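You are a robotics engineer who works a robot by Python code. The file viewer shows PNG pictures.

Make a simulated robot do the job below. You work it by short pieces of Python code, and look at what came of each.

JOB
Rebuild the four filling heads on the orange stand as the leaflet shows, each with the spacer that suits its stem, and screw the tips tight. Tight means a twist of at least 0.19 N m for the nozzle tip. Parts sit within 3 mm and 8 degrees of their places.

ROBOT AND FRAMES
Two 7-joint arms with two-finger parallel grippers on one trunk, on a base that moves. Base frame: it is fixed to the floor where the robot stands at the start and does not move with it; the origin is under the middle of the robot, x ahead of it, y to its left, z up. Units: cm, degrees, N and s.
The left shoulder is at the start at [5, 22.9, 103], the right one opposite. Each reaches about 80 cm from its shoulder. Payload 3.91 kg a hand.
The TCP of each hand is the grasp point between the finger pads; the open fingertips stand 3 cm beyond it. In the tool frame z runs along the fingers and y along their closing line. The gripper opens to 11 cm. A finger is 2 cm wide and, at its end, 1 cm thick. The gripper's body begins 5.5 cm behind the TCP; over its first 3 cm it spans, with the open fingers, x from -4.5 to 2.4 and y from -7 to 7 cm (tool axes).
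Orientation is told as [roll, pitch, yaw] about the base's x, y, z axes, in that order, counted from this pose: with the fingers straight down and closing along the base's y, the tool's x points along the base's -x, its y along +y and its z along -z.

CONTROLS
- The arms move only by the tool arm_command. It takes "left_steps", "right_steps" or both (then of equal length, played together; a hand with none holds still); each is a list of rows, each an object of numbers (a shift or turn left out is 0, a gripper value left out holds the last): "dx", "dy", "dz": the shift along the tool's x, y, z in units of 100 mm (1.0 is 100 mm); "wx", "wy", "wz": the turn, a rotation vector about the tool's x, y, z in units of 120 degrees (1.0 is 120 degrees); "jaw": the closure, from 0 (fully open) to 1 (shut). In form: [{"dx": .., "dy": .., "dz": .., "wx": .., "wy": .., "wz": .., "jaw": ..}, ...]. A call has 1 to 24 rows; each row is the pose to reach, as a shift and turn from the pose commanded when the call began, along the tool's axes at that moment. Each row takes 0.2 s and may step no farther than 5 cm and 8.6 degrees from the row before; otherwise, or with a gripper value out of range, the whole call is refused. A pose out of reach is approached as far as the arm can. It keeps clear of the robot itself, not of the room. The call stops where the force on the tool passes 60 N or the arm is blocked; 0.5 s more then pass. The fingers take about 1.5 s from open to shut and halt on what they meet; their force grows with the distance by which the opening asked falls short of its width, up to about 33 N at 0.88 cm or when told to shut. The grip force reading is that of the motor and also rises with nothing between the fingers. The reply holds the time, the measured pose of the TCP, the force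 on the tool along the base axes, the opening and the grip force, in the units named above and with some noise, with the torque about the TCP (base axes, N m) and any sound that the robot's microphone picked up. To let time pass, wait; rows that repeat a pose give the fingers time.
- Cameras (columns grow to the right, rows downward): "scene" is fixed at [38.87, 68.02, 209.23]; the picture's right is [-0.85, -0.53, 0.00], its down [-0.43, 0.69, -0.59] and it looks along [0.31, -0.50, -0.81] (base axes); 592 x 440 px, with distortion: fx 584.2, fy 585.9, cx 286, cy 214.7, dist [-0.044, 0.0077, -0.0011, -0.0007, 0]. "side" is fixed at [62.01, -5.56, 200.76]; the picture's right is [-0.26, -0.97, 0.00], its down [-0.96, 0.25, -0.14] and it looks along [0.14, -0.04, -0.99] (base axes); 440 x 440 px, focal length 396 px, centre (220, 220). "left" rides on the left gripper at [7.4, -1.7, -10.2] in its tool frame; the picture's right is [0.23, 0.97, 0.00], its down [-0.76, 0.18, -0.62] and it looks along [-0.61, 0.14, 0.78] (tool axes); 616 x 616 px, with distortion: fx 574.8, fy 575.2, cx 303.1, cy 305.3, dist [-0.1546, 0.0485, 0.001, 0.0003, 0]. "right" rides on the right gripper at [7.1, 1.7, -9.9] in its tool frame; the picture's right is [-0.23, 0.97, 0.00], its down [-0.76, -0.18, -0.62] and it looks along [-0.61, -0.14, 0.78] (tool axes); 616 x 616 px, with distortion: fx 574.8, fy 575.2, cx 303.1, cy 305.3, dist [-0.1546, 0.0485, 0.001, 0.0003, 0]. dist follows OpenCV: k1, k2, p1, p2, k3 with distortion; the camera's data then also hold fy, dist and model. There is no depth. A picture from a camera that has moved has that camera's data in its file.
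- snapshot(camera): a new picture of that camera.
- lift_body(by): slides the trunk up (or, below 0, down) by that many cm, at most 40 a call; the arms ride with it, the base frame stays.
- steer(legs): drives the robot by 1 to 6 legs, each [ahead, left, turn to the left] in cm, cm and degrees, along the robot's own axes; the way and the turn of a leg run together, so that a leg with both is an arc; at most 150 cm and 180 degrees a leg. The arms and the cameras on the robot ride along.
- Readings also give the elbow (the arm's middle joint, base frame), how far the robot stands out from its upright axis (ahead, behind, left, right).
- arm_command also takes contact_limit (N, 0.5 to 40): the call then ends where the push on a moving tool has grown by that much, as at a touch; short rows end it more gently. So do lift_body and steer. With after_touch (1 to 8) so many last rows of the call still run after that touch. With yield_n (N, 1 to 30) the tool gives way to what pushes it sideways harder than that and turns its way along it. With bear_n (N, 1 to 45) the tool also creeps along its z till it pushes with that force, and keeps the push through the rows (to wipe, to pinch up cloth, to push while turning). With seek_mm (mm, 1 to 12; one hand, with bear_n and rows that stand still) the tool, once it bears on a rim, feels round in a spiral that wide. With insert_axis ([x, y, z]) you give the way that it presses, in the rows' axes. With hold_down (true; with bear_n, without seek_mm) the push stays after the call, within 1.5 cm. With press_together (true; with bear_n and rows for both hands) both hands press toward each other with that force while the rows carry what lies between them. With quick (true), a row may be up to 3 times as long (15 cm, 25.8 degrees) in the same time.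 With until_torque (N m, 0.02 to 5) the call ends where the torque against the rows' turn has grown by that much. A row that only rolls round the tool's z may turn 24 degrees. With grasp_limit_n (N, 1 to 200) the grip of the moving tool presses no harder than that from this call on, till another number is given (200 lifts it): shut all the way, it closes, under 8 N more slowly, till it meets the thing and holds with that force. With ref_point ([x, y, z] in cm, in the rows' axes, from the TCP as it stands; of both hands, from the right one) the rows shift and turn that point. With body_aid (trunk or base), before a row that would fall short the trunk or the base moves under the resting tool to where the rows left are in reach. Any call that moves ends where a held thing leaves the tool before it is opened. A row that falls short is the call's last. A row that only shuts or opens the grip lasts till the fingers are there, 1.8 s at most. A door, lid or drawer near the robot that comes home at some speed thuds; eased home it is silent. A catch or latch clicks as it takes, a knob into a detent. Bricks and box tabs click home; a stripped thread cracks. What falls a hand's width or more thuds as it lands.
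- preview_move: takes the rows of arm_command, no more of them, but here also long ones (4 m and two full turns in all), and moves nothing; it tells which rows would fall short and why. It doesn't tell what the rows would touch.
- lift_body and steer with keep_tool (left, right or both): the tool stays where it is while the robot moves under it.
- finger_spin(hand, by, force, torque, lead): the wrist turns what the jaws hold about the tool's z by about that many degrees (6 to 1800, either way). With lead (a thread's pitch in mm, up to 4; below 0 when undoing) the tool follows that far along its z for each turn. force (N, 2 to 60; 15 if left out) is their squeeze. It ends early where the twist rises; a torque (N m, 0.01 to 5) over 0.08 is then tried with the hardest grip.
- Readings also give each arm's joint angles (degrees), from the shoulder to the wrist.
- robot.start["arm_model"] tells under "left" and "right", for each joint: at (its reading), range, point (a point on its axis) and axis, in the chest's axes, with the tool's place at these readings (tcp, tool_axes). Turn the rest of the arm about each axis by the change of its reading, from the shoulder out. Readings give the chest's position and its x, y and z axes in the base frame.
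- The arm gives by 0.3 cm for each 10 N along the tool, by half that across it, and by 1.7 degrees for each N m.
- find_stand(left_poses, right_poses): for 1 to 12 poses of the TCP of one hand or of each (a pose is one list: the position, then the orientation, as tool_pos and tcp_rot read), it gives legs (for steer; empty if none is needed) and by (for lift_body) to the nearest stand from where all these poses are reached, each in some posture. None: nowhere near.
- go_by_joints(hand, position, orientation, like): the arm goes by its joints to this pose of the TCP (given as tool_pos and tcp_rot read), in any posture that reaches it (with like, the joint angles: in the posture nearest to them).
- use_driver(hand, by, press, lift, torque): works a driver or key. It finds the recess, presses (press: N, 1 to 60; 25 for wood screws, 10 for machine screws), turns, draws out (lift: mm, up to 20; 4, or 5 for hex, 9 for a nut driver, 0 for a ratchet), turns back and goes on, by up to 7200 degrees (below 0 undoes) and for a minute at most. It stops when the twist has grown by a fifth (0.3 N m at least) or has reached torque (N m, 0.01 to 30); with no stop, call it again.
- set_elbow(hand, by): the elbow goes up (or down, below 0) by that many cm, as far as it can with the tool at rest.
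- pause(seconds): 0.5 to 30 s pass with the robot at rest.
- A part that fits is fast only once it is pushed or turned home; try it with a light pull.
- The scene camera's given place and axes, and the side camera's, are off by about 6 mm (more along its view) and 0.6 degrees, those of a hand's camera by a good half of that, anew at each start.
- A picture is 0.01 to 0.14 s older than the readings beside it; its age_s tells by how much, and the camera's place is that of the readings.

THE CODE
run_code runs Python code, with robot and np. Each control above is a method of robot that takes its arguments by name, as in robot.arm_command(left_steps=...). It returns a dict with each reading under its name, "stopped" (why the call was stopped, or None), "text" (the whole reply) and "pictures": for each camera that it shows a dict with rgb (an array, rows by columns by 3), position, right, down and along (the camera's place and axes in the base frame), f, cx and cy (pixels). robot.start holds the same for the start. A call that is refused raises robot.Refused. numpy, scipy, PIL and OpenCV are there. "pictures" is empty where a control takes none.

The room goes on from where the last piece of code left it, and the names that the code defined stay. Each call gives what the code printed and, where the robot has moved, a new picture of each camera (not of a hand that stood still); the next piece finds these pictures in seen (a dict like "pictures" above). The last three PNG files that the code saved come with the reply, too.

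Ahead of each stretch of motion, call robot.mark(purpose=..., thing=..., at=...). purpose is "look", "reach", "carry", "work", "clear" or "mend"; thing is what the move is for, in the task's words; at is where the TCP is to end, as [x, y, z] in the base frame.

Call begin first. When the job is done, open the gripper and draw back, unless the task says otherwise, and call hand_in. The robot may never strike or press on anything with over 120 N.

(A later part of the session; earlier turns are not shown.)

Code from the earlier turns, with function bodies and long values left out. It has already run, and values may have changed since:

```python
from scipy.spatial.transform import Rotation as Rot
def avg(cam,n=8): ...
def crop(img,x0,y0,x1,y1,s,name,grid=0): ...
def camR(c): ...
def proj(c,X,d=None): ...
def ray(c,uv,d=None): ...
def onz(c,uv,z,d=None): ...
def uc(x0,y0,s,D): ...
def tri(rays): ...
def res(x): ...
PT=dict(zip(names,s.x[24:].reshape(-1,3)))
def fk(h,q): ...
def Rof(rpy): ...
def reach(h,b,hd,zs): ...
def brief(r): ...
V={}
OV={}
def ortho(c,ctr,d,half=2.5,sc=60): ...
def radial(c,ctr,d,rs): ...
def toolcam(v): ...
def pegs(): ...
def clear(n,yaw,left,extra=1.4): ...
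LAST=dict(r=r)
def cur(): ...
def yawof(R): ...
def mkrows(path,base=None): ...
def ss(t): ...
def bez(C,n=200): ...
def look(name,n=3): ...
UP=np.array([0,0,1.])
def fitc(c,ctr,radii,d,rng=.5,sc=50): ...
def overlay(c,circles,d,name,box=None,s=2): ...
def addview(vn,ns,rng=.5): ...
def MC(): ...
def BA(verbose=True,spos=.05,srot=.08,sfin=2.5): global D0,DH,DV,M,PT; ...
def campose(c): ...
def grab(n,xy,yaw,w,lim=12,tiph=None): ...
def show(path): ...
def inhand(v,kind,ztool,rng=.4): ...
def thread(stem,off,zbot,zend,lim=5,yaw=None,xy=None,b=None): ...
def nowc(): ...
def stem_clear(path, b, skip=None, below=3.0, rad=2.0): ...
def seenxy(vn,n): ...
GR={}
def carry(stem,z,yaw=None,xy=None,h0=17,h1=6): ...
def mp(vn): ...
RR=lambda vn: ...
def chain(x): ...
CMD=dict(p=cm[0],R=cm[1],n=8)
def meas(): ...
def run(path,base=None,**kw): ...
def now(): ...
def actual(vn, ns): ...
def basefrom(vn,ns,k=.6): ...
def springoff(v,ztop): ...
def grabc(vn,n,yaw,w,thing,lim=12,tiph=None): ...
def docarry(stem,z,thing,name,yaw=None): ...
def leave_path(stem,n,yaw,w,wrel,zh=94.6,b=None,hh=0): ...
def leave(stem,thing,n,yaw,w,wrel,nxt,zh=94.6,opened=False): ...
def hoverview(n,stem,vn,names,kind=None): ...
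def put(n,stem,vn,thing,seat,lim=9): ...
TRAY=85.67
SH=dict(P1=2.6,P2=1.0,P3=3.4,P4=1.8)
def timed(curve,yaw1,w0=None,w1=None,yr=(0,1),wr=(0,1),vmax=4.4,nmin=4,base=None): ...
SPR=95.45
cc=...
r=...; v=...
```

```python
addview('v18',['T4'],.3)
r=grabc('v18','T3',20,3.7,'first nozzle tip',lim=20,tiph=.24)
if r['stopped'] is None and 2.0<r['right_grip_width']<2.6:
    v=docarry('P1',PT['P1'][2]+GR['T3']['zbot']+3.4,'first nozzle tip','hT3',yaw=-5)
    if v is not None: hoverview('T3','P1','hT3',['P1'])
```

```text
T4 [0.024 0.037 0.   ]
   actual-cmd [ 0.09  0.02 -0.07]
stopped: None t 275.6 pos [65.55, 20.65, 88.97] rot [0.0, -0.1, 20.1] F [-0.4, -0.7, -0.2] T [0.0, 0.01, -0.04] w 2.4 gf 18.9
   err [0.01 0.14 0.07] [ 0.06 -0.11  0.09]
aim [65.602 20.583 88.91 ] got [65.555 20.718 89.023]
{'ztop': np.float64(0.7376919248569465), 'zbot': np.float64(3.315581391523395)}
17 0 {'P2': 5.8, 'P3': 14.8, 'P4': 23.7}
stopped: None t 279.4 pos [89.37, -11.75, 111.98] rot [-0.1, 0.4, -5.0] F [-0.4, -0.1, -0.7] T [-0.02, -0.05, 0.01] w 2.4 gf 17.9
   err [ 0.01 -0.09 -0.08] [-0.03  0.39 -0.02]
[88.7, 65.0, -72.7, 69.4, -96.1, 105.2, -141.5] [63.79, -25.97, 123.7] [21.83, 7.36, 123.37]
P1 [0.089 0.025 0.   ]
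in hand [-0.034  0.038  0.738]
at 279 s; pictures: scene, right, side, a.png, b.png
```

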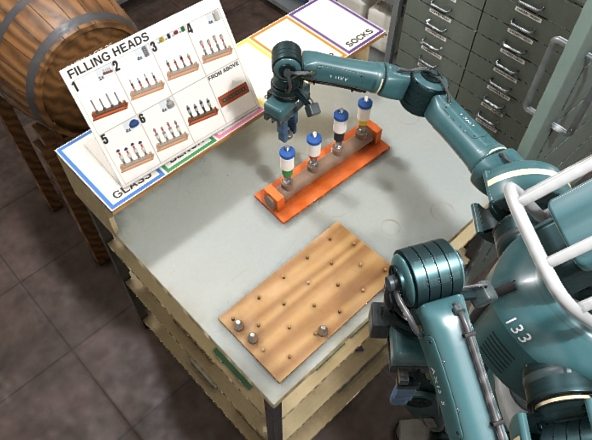

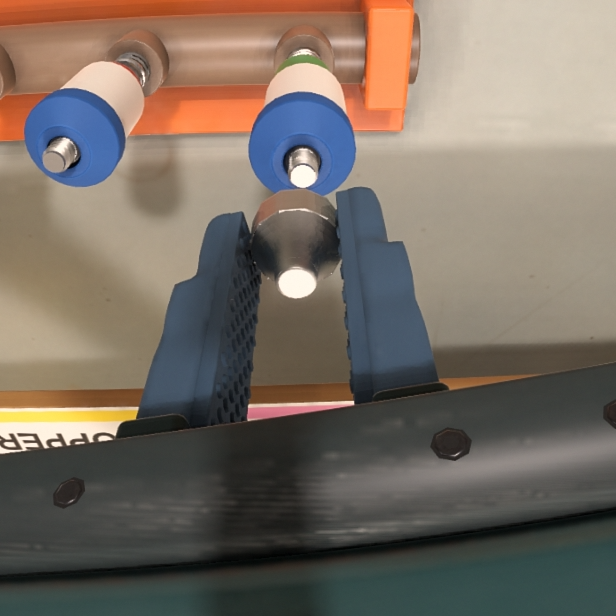

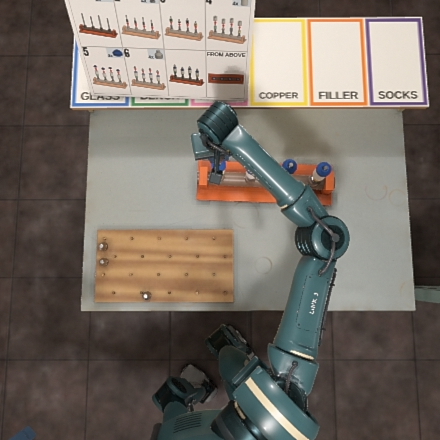

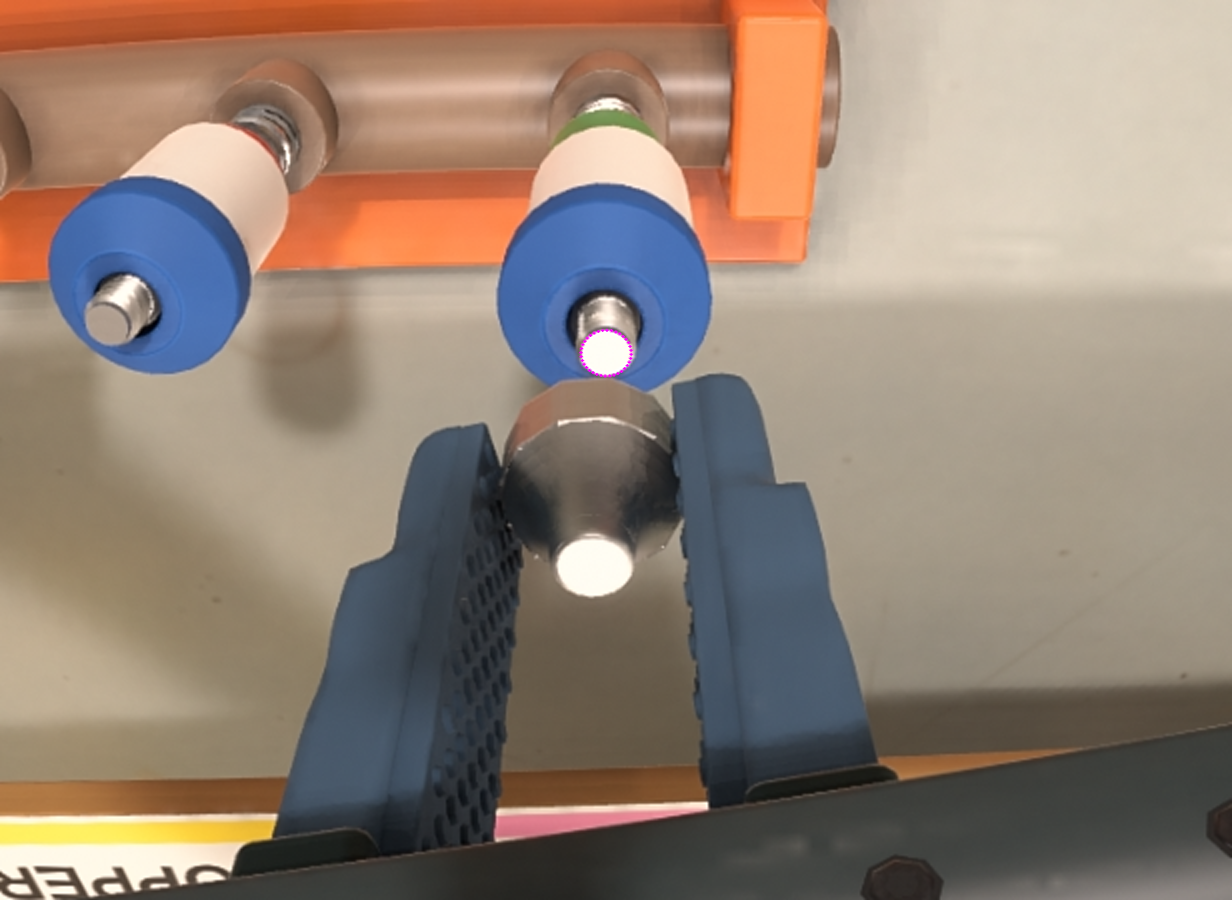

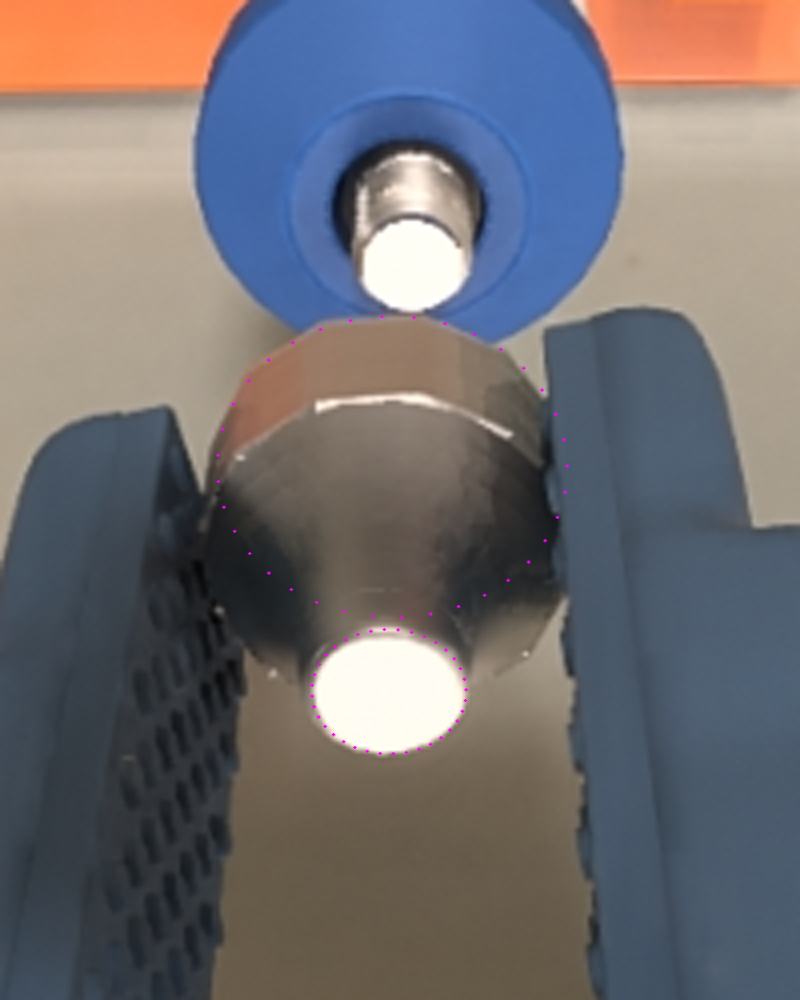

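```python
addview('hT3',['P2'],.3)
def settip(n,stem,vn,yaw,thing,k=.7,depth=.8):
    b=basefrom(vn,list(OV[vn]),k); p0=b[0]; R=Rof([0,0,yaw]); s=PT[stem]
    t=s[:2]-(R@np.r_[GR[n]['off'][:2],0])[:2]; ze=s[2]+GR[n]['zbot']
    zs=list(np.linspace(p0[2],ze+.45,5)[1:])+list(np.arange(ze+.25,ze-depth,-.12))
    path=[(np.r_[p0[:2]+(t-p0[:2])*min(1,(i+1)/2),z],R,None) for i,z in enumerate(zs)]
    robot.mark(purpose='carry',thing=thing,at=[float(t[0]),float(t[1]),float(ze-.2)])
    print('target',t,'rim z',ze,len(path))
    r=run(path,b,contact_limit=3); print('sunk',ze-meas()[0][2],'xy err',meas()[0][:2]-t)
    v=look('s'+n); crop(v['rgb'],180,60,420,340,4,'a.png',20); return r
r=settip('T3','P1','hT3',-5,'first nozzle tip')
```

```text
P2 [ 0.073 -0.023  0.   ]
   actual-cmd [-0.04 -0.13 -0.1 ]
target [ 89.35  -11.737] rim z 108.65123186444964 13
stopped: stopped in row 13 (right hand): the force on the tool changed by as much as was asked; the commanded pose now lies on the row's line, as far along as the tool got t 283.1 pos [89.45, -11.56, 108.23] rot [-0.1, 0.4, -4.9] F [0.6, -1.8, -0.2] T [-0.05, -0.03, 0.03] w 2.4 gf 18.6
  > stopped in row 13 (right hand): the force on the tool changed by as much as was asked; the commanded pose now lies on the row's line, as far along as the tool got
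sunk 0.42380822981351685 xy err [0.085 0.126]
at 283 s; pictures: scene, right, side, a.png
```

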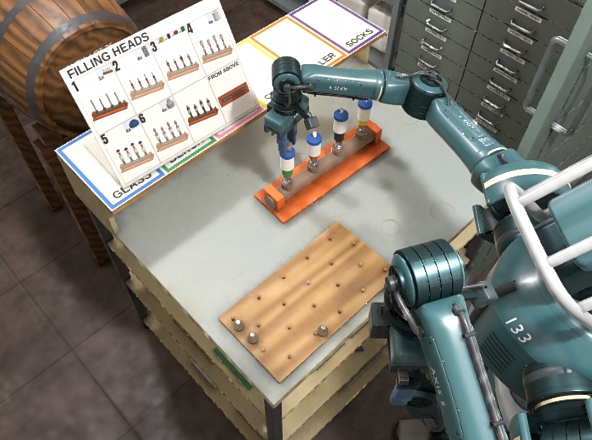

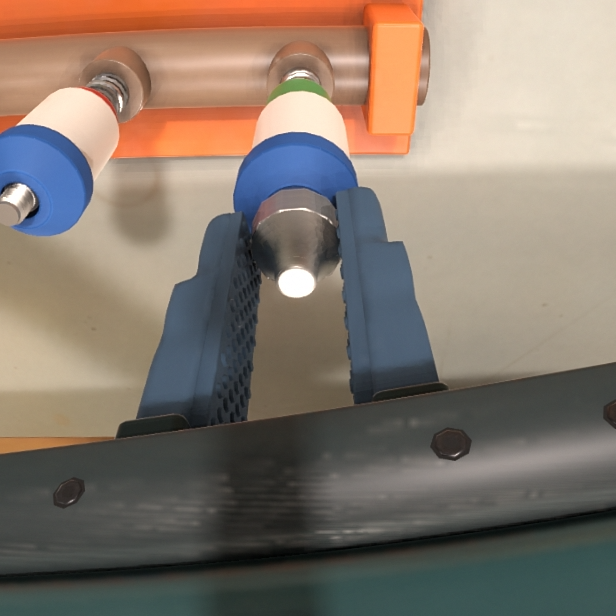

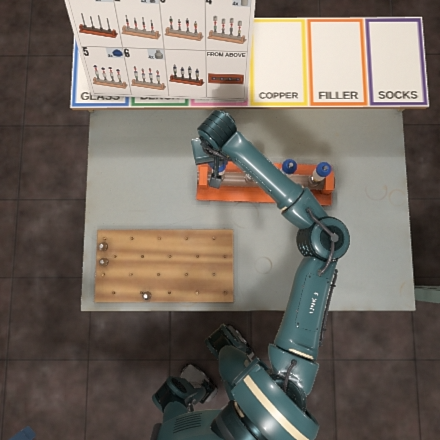

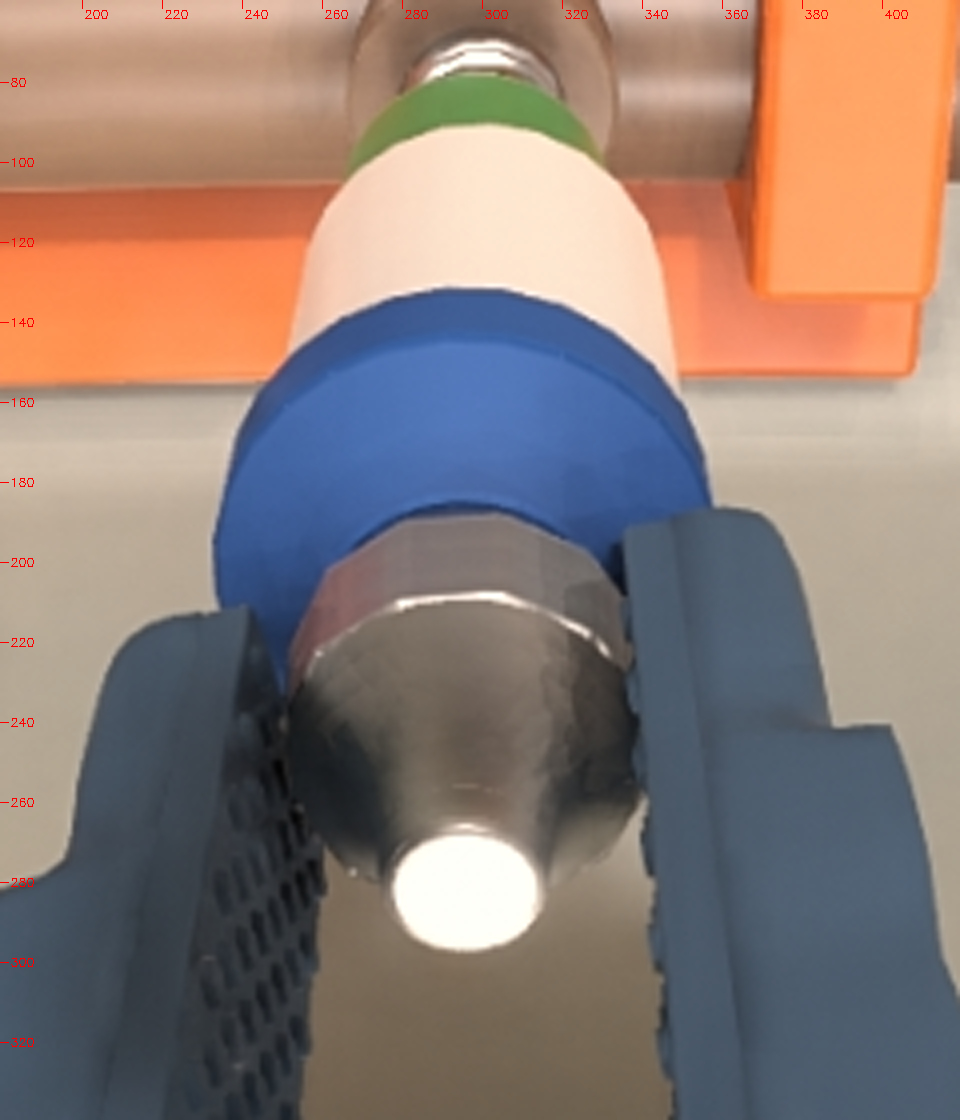

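```python
def raw(rows,**kw):
    r=robot.arm_command(right_steps=rows,**kw); LAST['r']=r; brief(r)
    for l in r['text'].split('\n'):
        if not l.startswith(('left_','right_','clock','trunk','robot x','stands','chest')): print('  >',l)
    pm,Rm=meas(); CMD.update(p=pm,R=Rm,n=1); print('   at',pm,r['right_joint angles']); return r
def startthread(thing,total,shift=(0,0)):
    p,R=now(); d=R.T@np.r_[shift,0]/10
    ang=[8]+list(np.arange(8+22,total,22))+[total]
    robot.mark(purpose='work',thing=thing,at=[float(p[0]),float(p[1]),float(p[2]-.12)])
    return raw([dict(dx=float(d[0]),dy=float(d[1]),dz=0,wz=float(a/120)) for a in ang],bear_n=4,until_torque=.12)
z0=meas()[0][2]
r=startthread('first nozzle tip',290,(0,-.06)); print('advance',z0-meas()[0][2])
v=look('t1'); crop(v['rgb'],180,60,420,340,4,'a.png',20)
```

```text
stopped: None t 286.7 pos [89.36, -11.74, 107.98] rot [0.0, 0.1, 64.8] F [0.8, -0.2, 4.2] T [-0.01, 0.02, 0.02] w 2.4 gf 18.8
  > right joints allow a turn about the tool's z of: [20.0, -320.0]
   at [ 89.4   -11.656 108.043] [75.6, 64.7, -60.7, 71.3, -101.3, 103.3, 148.9]
advance 0.18428695048197596
at 287 s; pictures: scene, right, side, a.png
```

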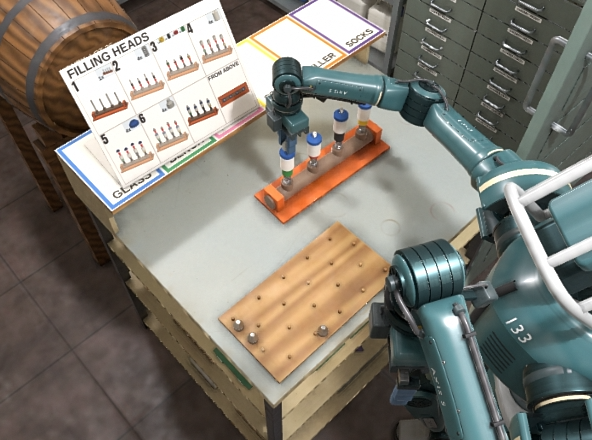

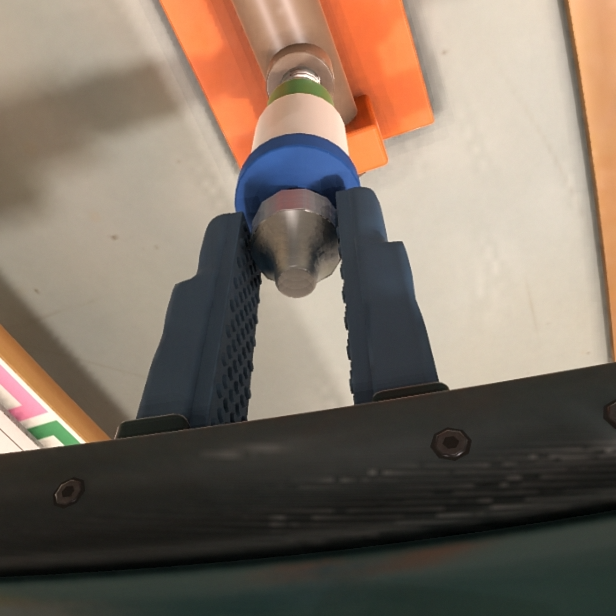

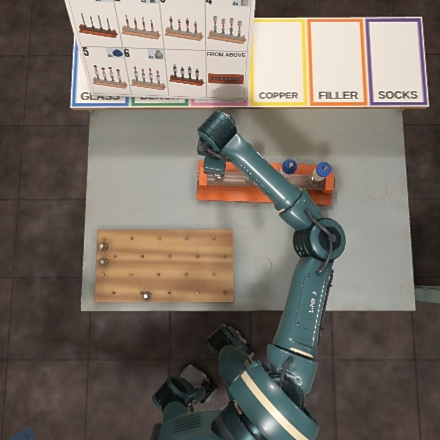

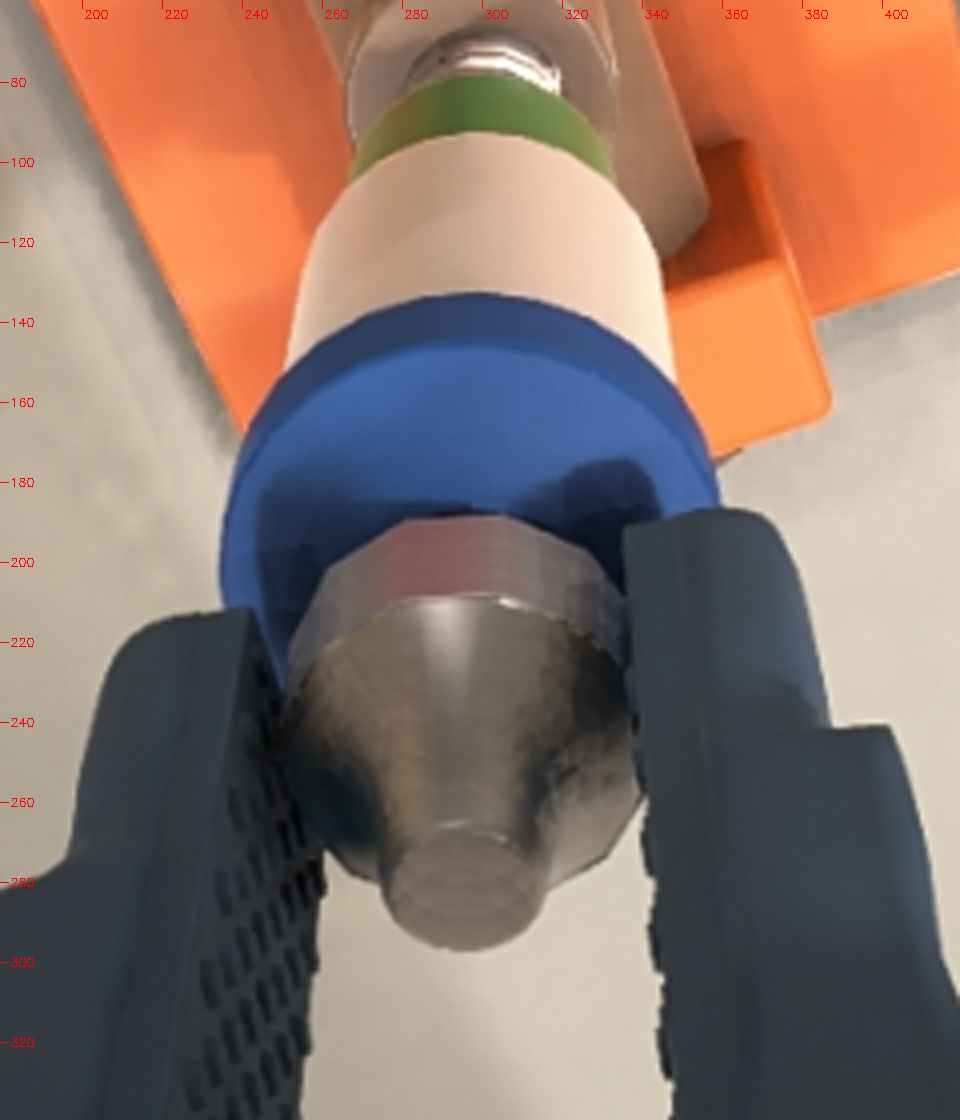

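```python
def spin(thing,by=1800,torque=.26,lead=1.5,force=15):
    p=meas()[0]; robot.mark(purpose='work',thing=thing,at=[float(p[0]),float(p[1]),float(p[2]-.35)])
    r=robot.finger_spin(hand='right',by=by,force=force,torque=torque,lead=lead); LAST['r']=r; brief(r)
    for l in r['text'].split('\n'):
        if not l.startswith(('left_','right_','clock','trunk','robot x','stands','chest')): print('  >',l)
    pm,Rm=meas(); CMD.update(p=pm,R=Rm,n=1); print('   at',pm,'advance',p[2]-pm[2],r['right_joint angles']); return r
r=spin('first nozzle tip')
v=look('u1'); crop(v['rgb'],180,60,420,340,4,'a.png',20)
```

```text
stopped: the twist at the wrist rose to the torque asked for t 351.5 pos [89.35, -11.58, 107.61] rot [-0.1, -0.5, 133.9] F [0.5, -0.1, 0.2] T [0.03, 0.01, 0.01] w 3.75 gf 0.1
  > fingers rolled: 828.0
  > strokes: 7
  > stopped: the twist at the wrist rose to the torque asked for
   at [ 89.361 -11.517 107.645] advance 0.39805769617515807 [68.7, 62.7, -49.8, 71.0, -106.1, 106.3, 78.7]
at 352 s; pictures: scene, right, side, a.png
```

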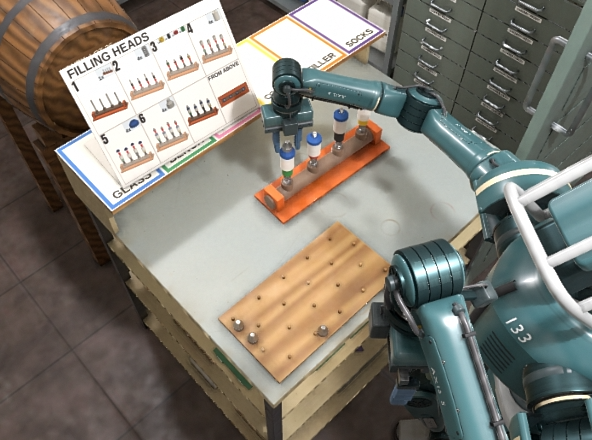

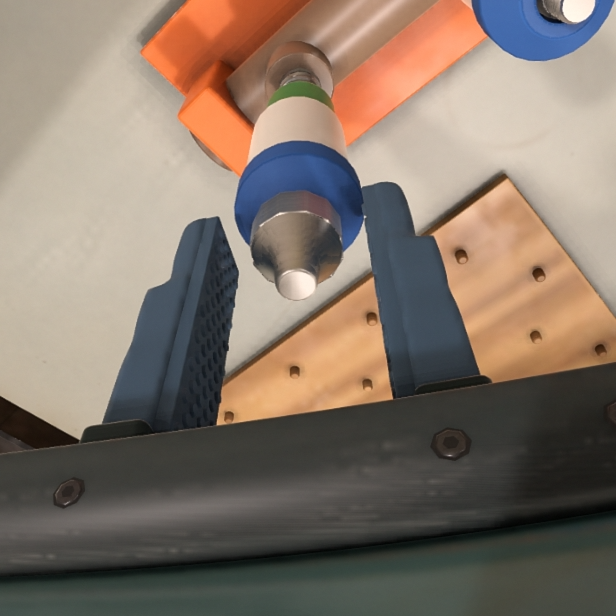

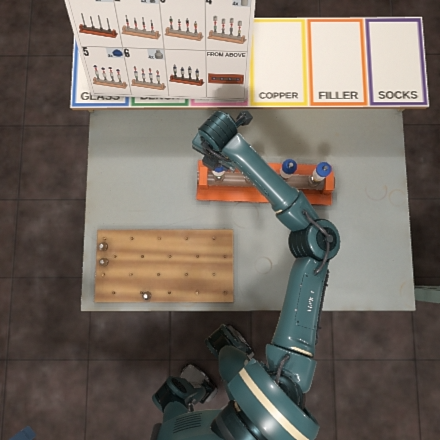

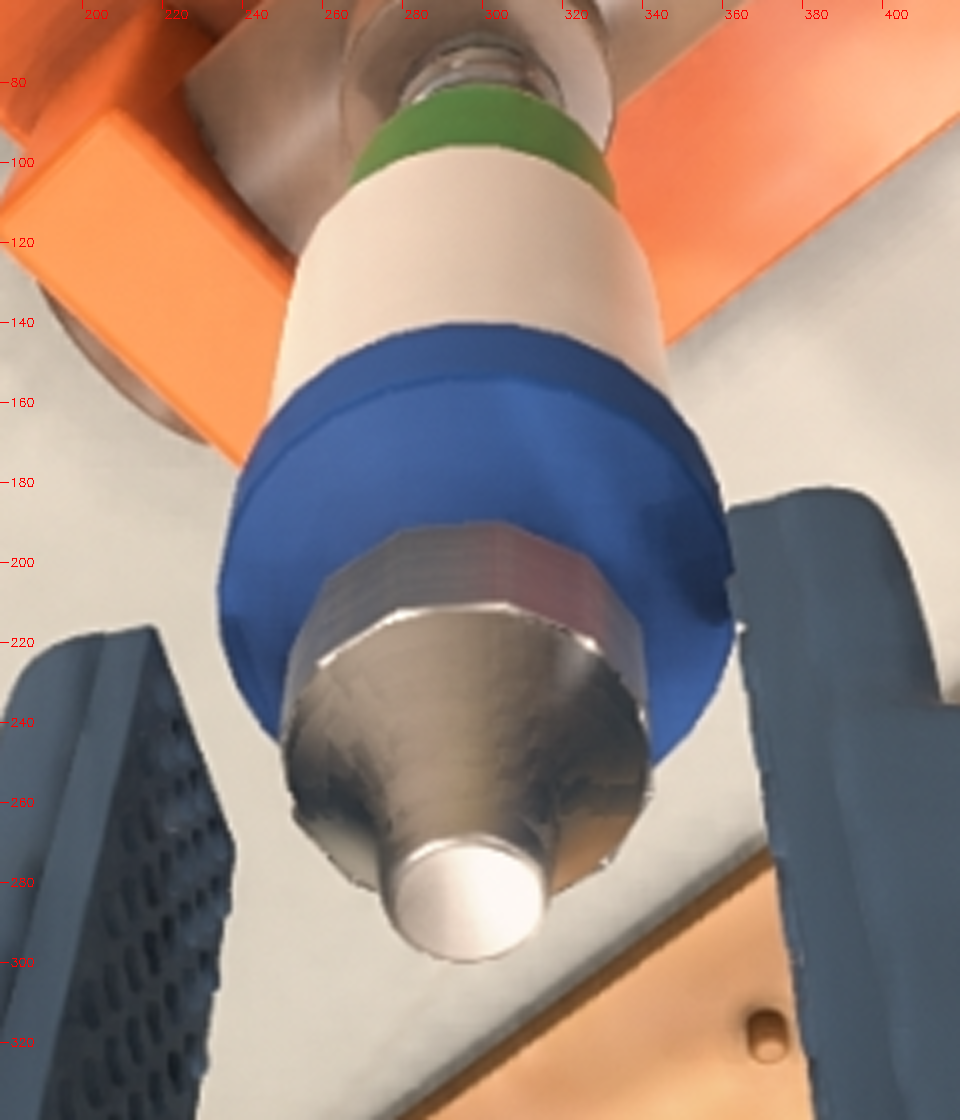

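```python
TOP={s:PT[s][2] for s in ('P1','P2','P3','P4')}; TOP['P1']+=1.65
def stem_clear(path,b,skip=None,below=3.0,rad=2.0):
    pts=np.array([b[0]]+[q[0] for q in path]); pts=np.vstack([np.linspace(pts[i],pts[i+1],6) for i in range(len(pts)-1)]); out={}
    for s in ('P1','P2','P3','P4'):
        if s==skip: continue
        d=np.linalg.norm(pts[:,:2]-PT[s][:2],axis=1)-rad-1.2; h=pts[:,2]-below-TOP[s]
        out[s]=round(float(np.min(np.maximum(d,h))),1)
    return out
def leave_path(stem,n,yaw,w,wrel,zh=94.6,b=None,hh=0):
    b=b or now(); p0=b[0]; zc=TOP[stem]+3+.5
    p1=np.r_[PT[n][:2],zh]; a=np.r_[p0[:2],max(zc-1.0,p0[2]+.3)]
    C=[a,a+UP*(4.5+hh),np.r_[a[:2]*.8+p1[:2]*.2,115+hh],np.r_[a[:2]*.25+p1[:2]*.75,112+hh],p1+UP*8,p1]
    curve=np.vstack([np.linspace(p0,a,40)[:-1],bez(C)])
    L=np.linalg.norm(np.diff(curve,axis=0),axis=1).sum(); u0=(a[2]-p0[2]+1)/L
    path=timed(curve,yaw,wrel,w,yr=(u0,.99),wr=(u0,.8),base=b,vmax=4.4)
    return path,b
print([(y,round(clear('T4',y,['T4','T1','T2'],1.2)[0],2)) for y in range(25,70,5)])
r=leave('P1','first nozzle tip','T4',-132,3.6,3.75,'second nozzle tip',zh=93.0,opened=True)
if r:
    v=look('v19'); c1=addview('v19',['T4'],.35)
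    overlay(v,c1+[(np.r_[c1[0][0][:2],TRAY],1.22),(np.r_[c1[0][0][:2],TRAY+1.15],1.22)],DH,'a.png',(0,0,616,450),2)
    sc=avg('scene',6); crop(sc['rgb'],245,85,400,230,6,'b.png')
```

```text
[(25, np.float64(0.51)), (30, np.float64(0.64)), (35, np.float64(0.78)), (40, np.float64(0.92)), (45, np.float64(1.05)), (50, np.float64(1.12)), (55, np.float64(0.99)), (60, np.float64(0.85)), (65, np.float64(0.71))]
18 0 {'P2': 4.6, 'P3': 13.6, 'P4': 22.5}
stopped: None t 355.6 pos [62.23, 16.91, 92.98] rot [0.1, 0.1, -132.1] F [0.6, -0.6, -0.4] T [-0.01, -0.01, 0.03] w 3.68 gf 0.0
   err [ 0.08 -0.01  0.06] [-0.04 -0.1  -0.09]
[65.5, 36.9, -82.6, 110.5, -110.9, 89.8, 54.4] [66.58, -12.9, 112.99] [21.82, 7.46, 123.39]
T4 [-0.063  0.087  0.   ]
at 356 s; pictures: scene, right, side, a.png, b.png
```

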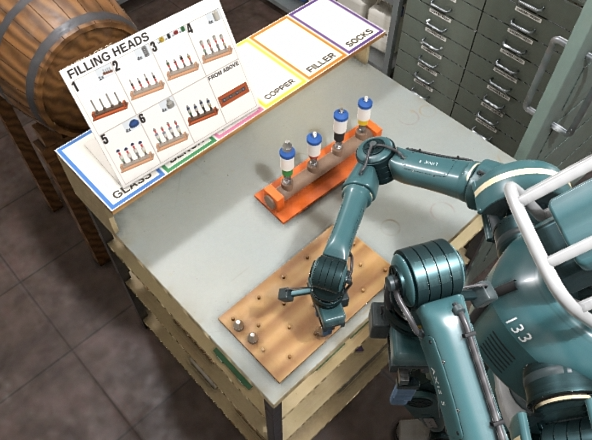

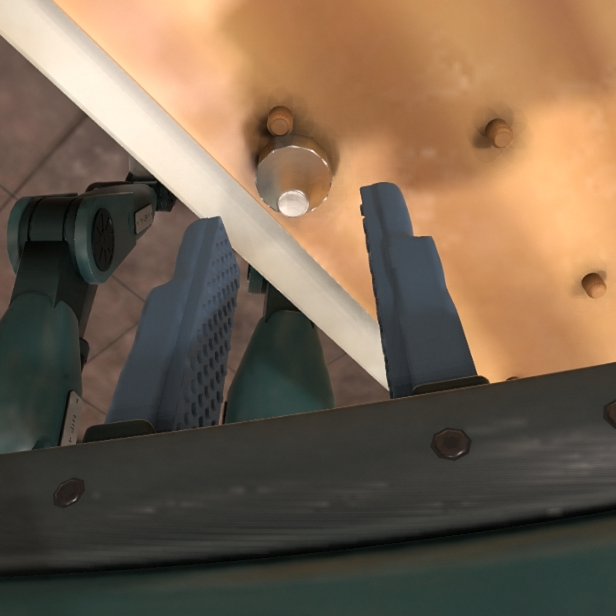

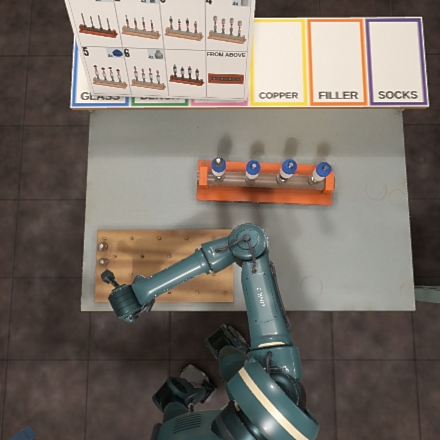

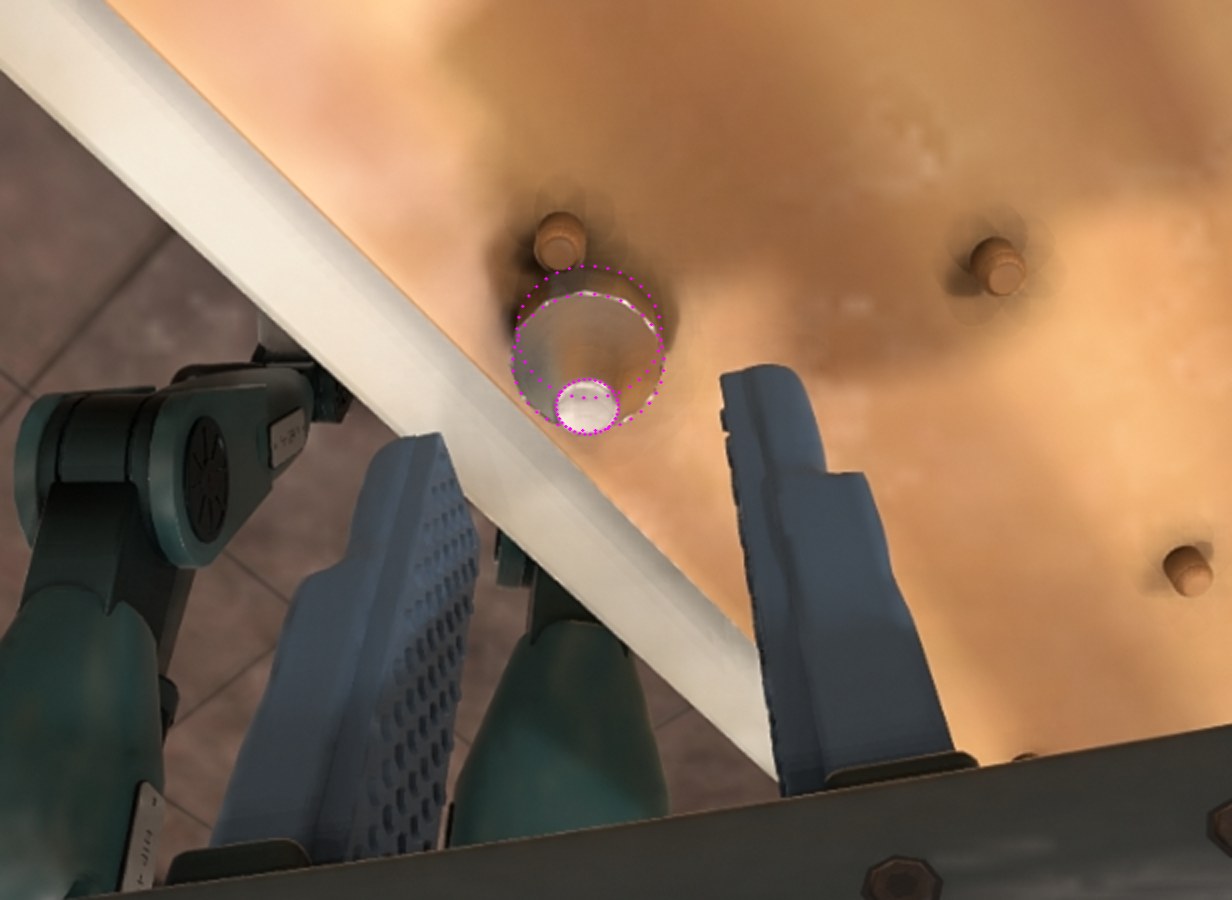

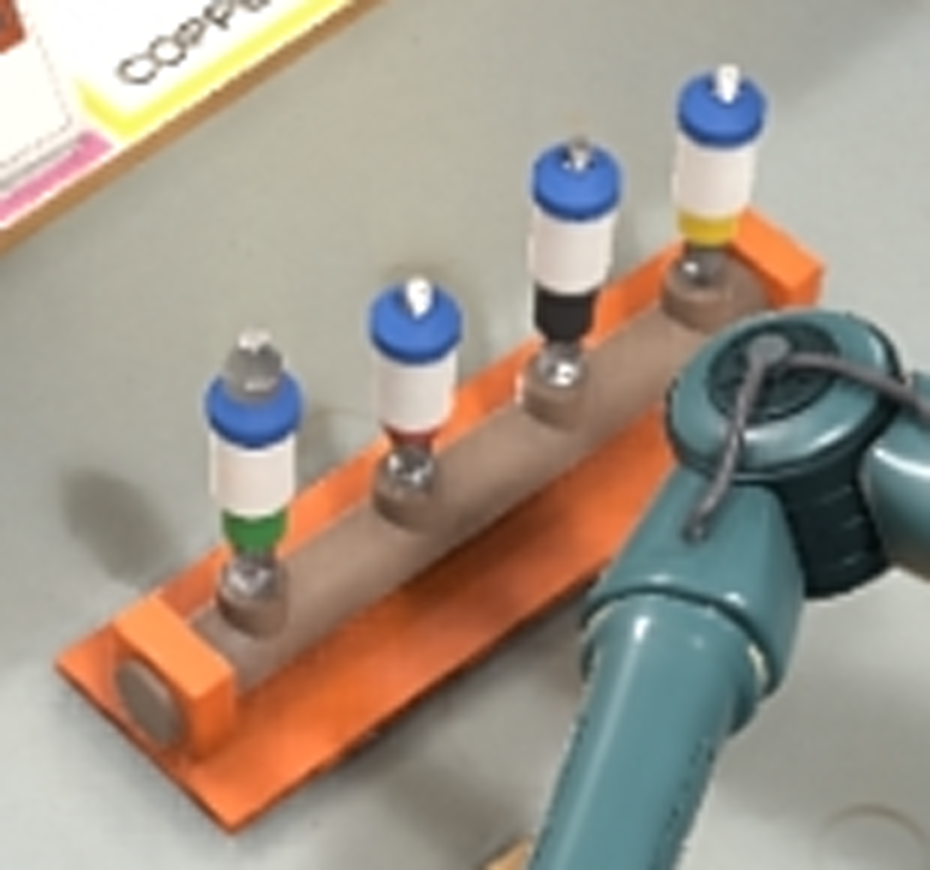

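```python
def timed(curve,yaw1,w0=None,w1=None,yr=(0,1),wr=(0,1),vmax=4.4,nmin=4,base=None):
    p0,Rc=base or cur(); s=np.r_[0,np.cumsum(np.linalg.norm(np.diff(curve,axis=0),axis=1))]; L=s[-1]
    R1=Rof([0,0,yaw1]); rv=Rot.from_matrix(R1@Rc.T).as_rotvec()
    for n in range(max(nmin,14) if L>20 else nmin,25):
        t=(np.arange(n)+.5)/n; v=np.minimum(1,np.minimum(t/.22,(1-t)/.28)+.12); u=np.cumsum(v)/v.sum()
        P_=np.array([np.interp(u*L,s,curve[:,i]) for i in range(3)]).T
        k=(u>yr[0]).astype(float); i0=int(k.argmax()); k[i0]=.55; k[-1]=min(k[-1],.4); a=np.cumsum(k)/k.sum()
        if np.diff(np.r_[0,u]).max()*L<=vmax and np.diff(np.r_[0,a]).max()*np.degrees(np.linalg.norm(rv))<=8.4: break
    out=[]
    for i in range(n):
        w=None if w1 is None else (w1 if w0 is None else w0+(w1-w0)*np.clip((u[i]-wr[0])/(wr[1]-wr[0]),0,1))
        out.append((P_[i],Rot.from_rotvec(rv*a[i]).as_matrix()@Rc,w))
    return out
r=grabc('v19','T4',-132,3.6,'second nozzle tip',lim=20,tiph=.27)
if r['stopped'] is None and 2.0<r['right_grip_width']<2.6:
    v=docarry('P2',PT['P2'][2]+GR['T4']['zbot']+3.5,'second nozzle tip','hT4',yaw=-12)
    if v is not None: hoverview('T4','P2','hT4',['P2'])
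```

```text
actual-cmd [ 0.06 -0.03  0.03]
stopped: None t 357.8 pos [62.11, 16.88, 89.05] rot [0.1, 0.1, -132.1] F [-0.4, 0.2, 0.0] T [-0.02, -0.01, -0.01] w 2.41 gf 18.9
   err [-0.03 -0.08  0.13] [-0.06 -0.15 -0.09]
aim [62.134 16.991 88.94 ] got [62.066 16.928 89.051]
{'ztop': np.float64(0.7667851797934873), 'zbot': np.float64(3.343734732831038)}
19 0 {'P1': 3.2, 'P3': 5.2, 'P4': 14.2}
stopped: None t 362.1 pos [86.65, -20.39, 110.27] rot [-0.1, 0.4, -12.0] F [0.3, 0.1, -0.3] T [0.0, 0.01, 0.03] w 2.41 gf 18.7
   err [ 0.   -0.14 -0.21] [0.05 0.38 0.04]
[77.7, 77.9, -63.3, 75.8, -96.0, 103.9, -141.4] [59.49, -31.86, 122.59] [21.82, 7.46, 123.39]
P2 [0.182 0.053 0.   ]
in hand [-0.01   0.044  0.767]
at 362 s; pictures: scene, right, side, a.png, b.png
```

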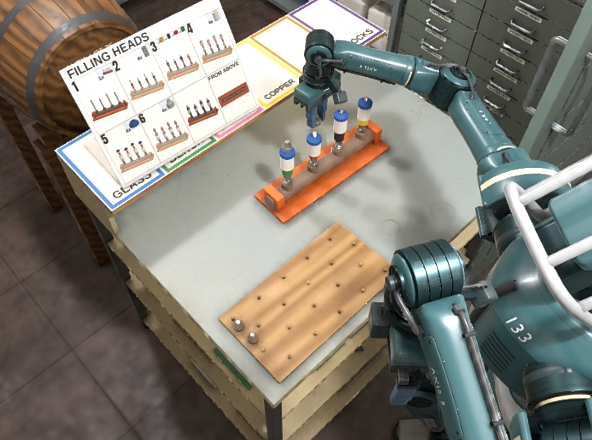

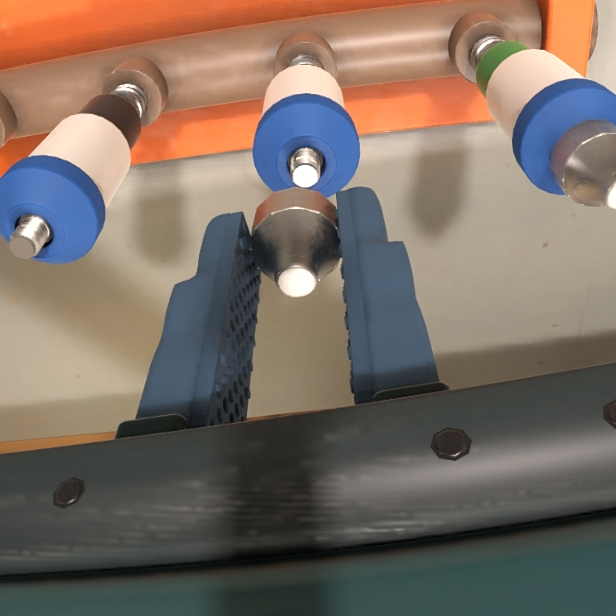

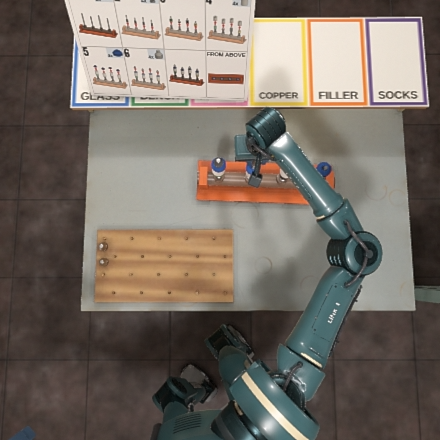

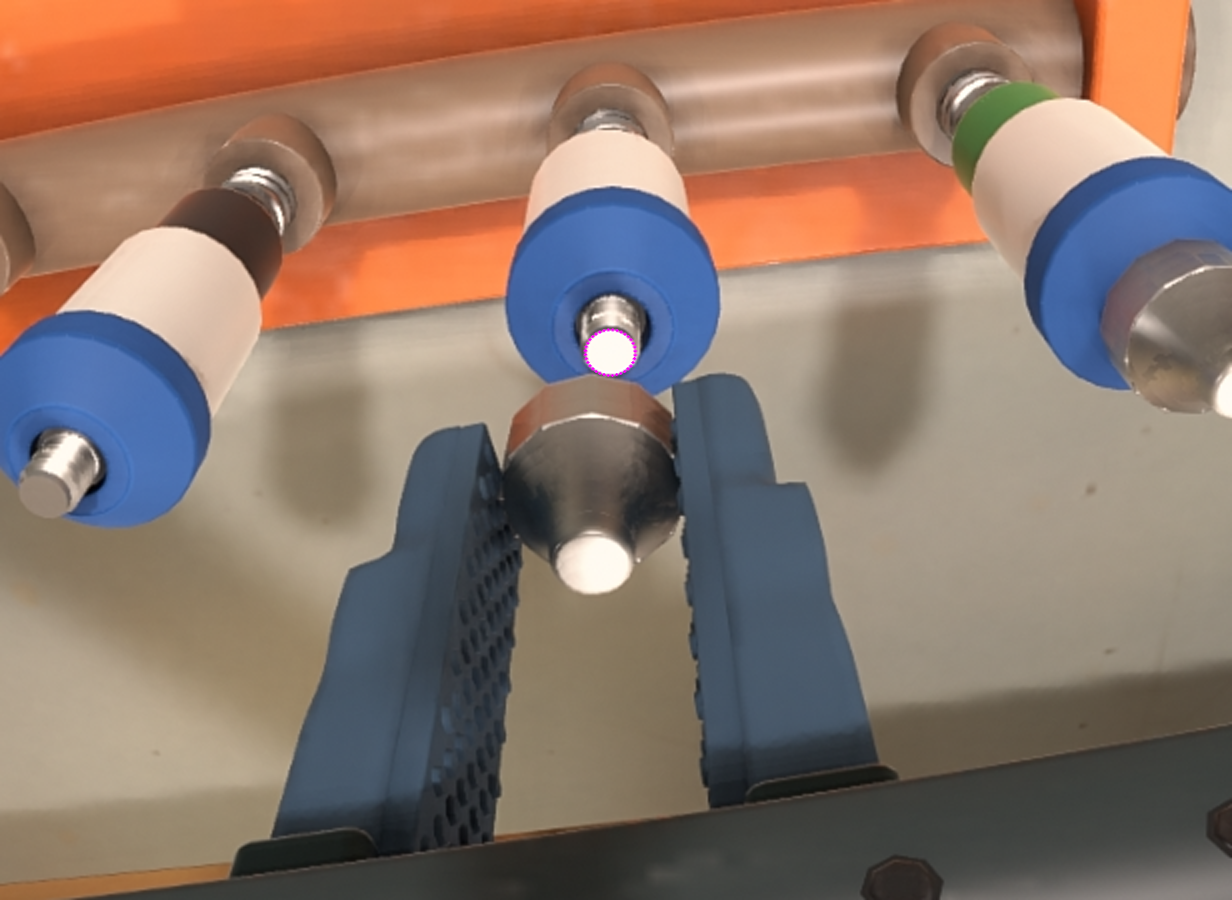

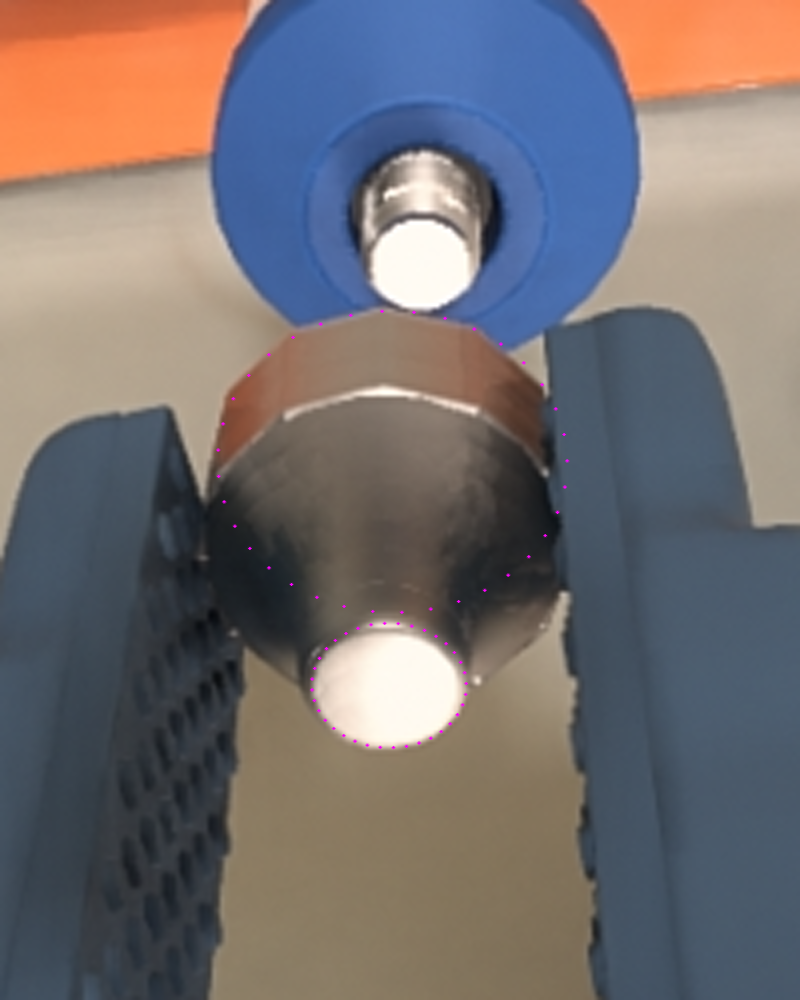

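```python
addview('hT4',['P3'],.35)
r=settip('T4','P2','hT4',-12,'second nozzle tip',k=.6)
```

```text
P3 [0.158 0.006 0.   ]
   actual-cmd [-0.09 -0.18 -0.16]
target [ 86.674 -20.31 ] rim z 107.06482503135825 13
stopped: stopped in row 13 (right hand): the force on the tool changed by as much as was asked; the commanded pose now lies on the row's line, as far along as the tool got t 365.6 pos [86.79, -20.23, 106.56] rot [0.2, 0.1, -12.1] F [0.1, 0.3, -0.6] T [-0.02, 0.02, 0.0] w 2.41 gf 19.4
  > stopped in row 13 (right hand): the force on the tool changed by as much as was asked; the commanded pose now lies on the row's line, as far along as the tool got
sunk 0.4615600763211205 xy err [0.102 0.076]
at 366 s; pictures: scene, right, side, a.png
```

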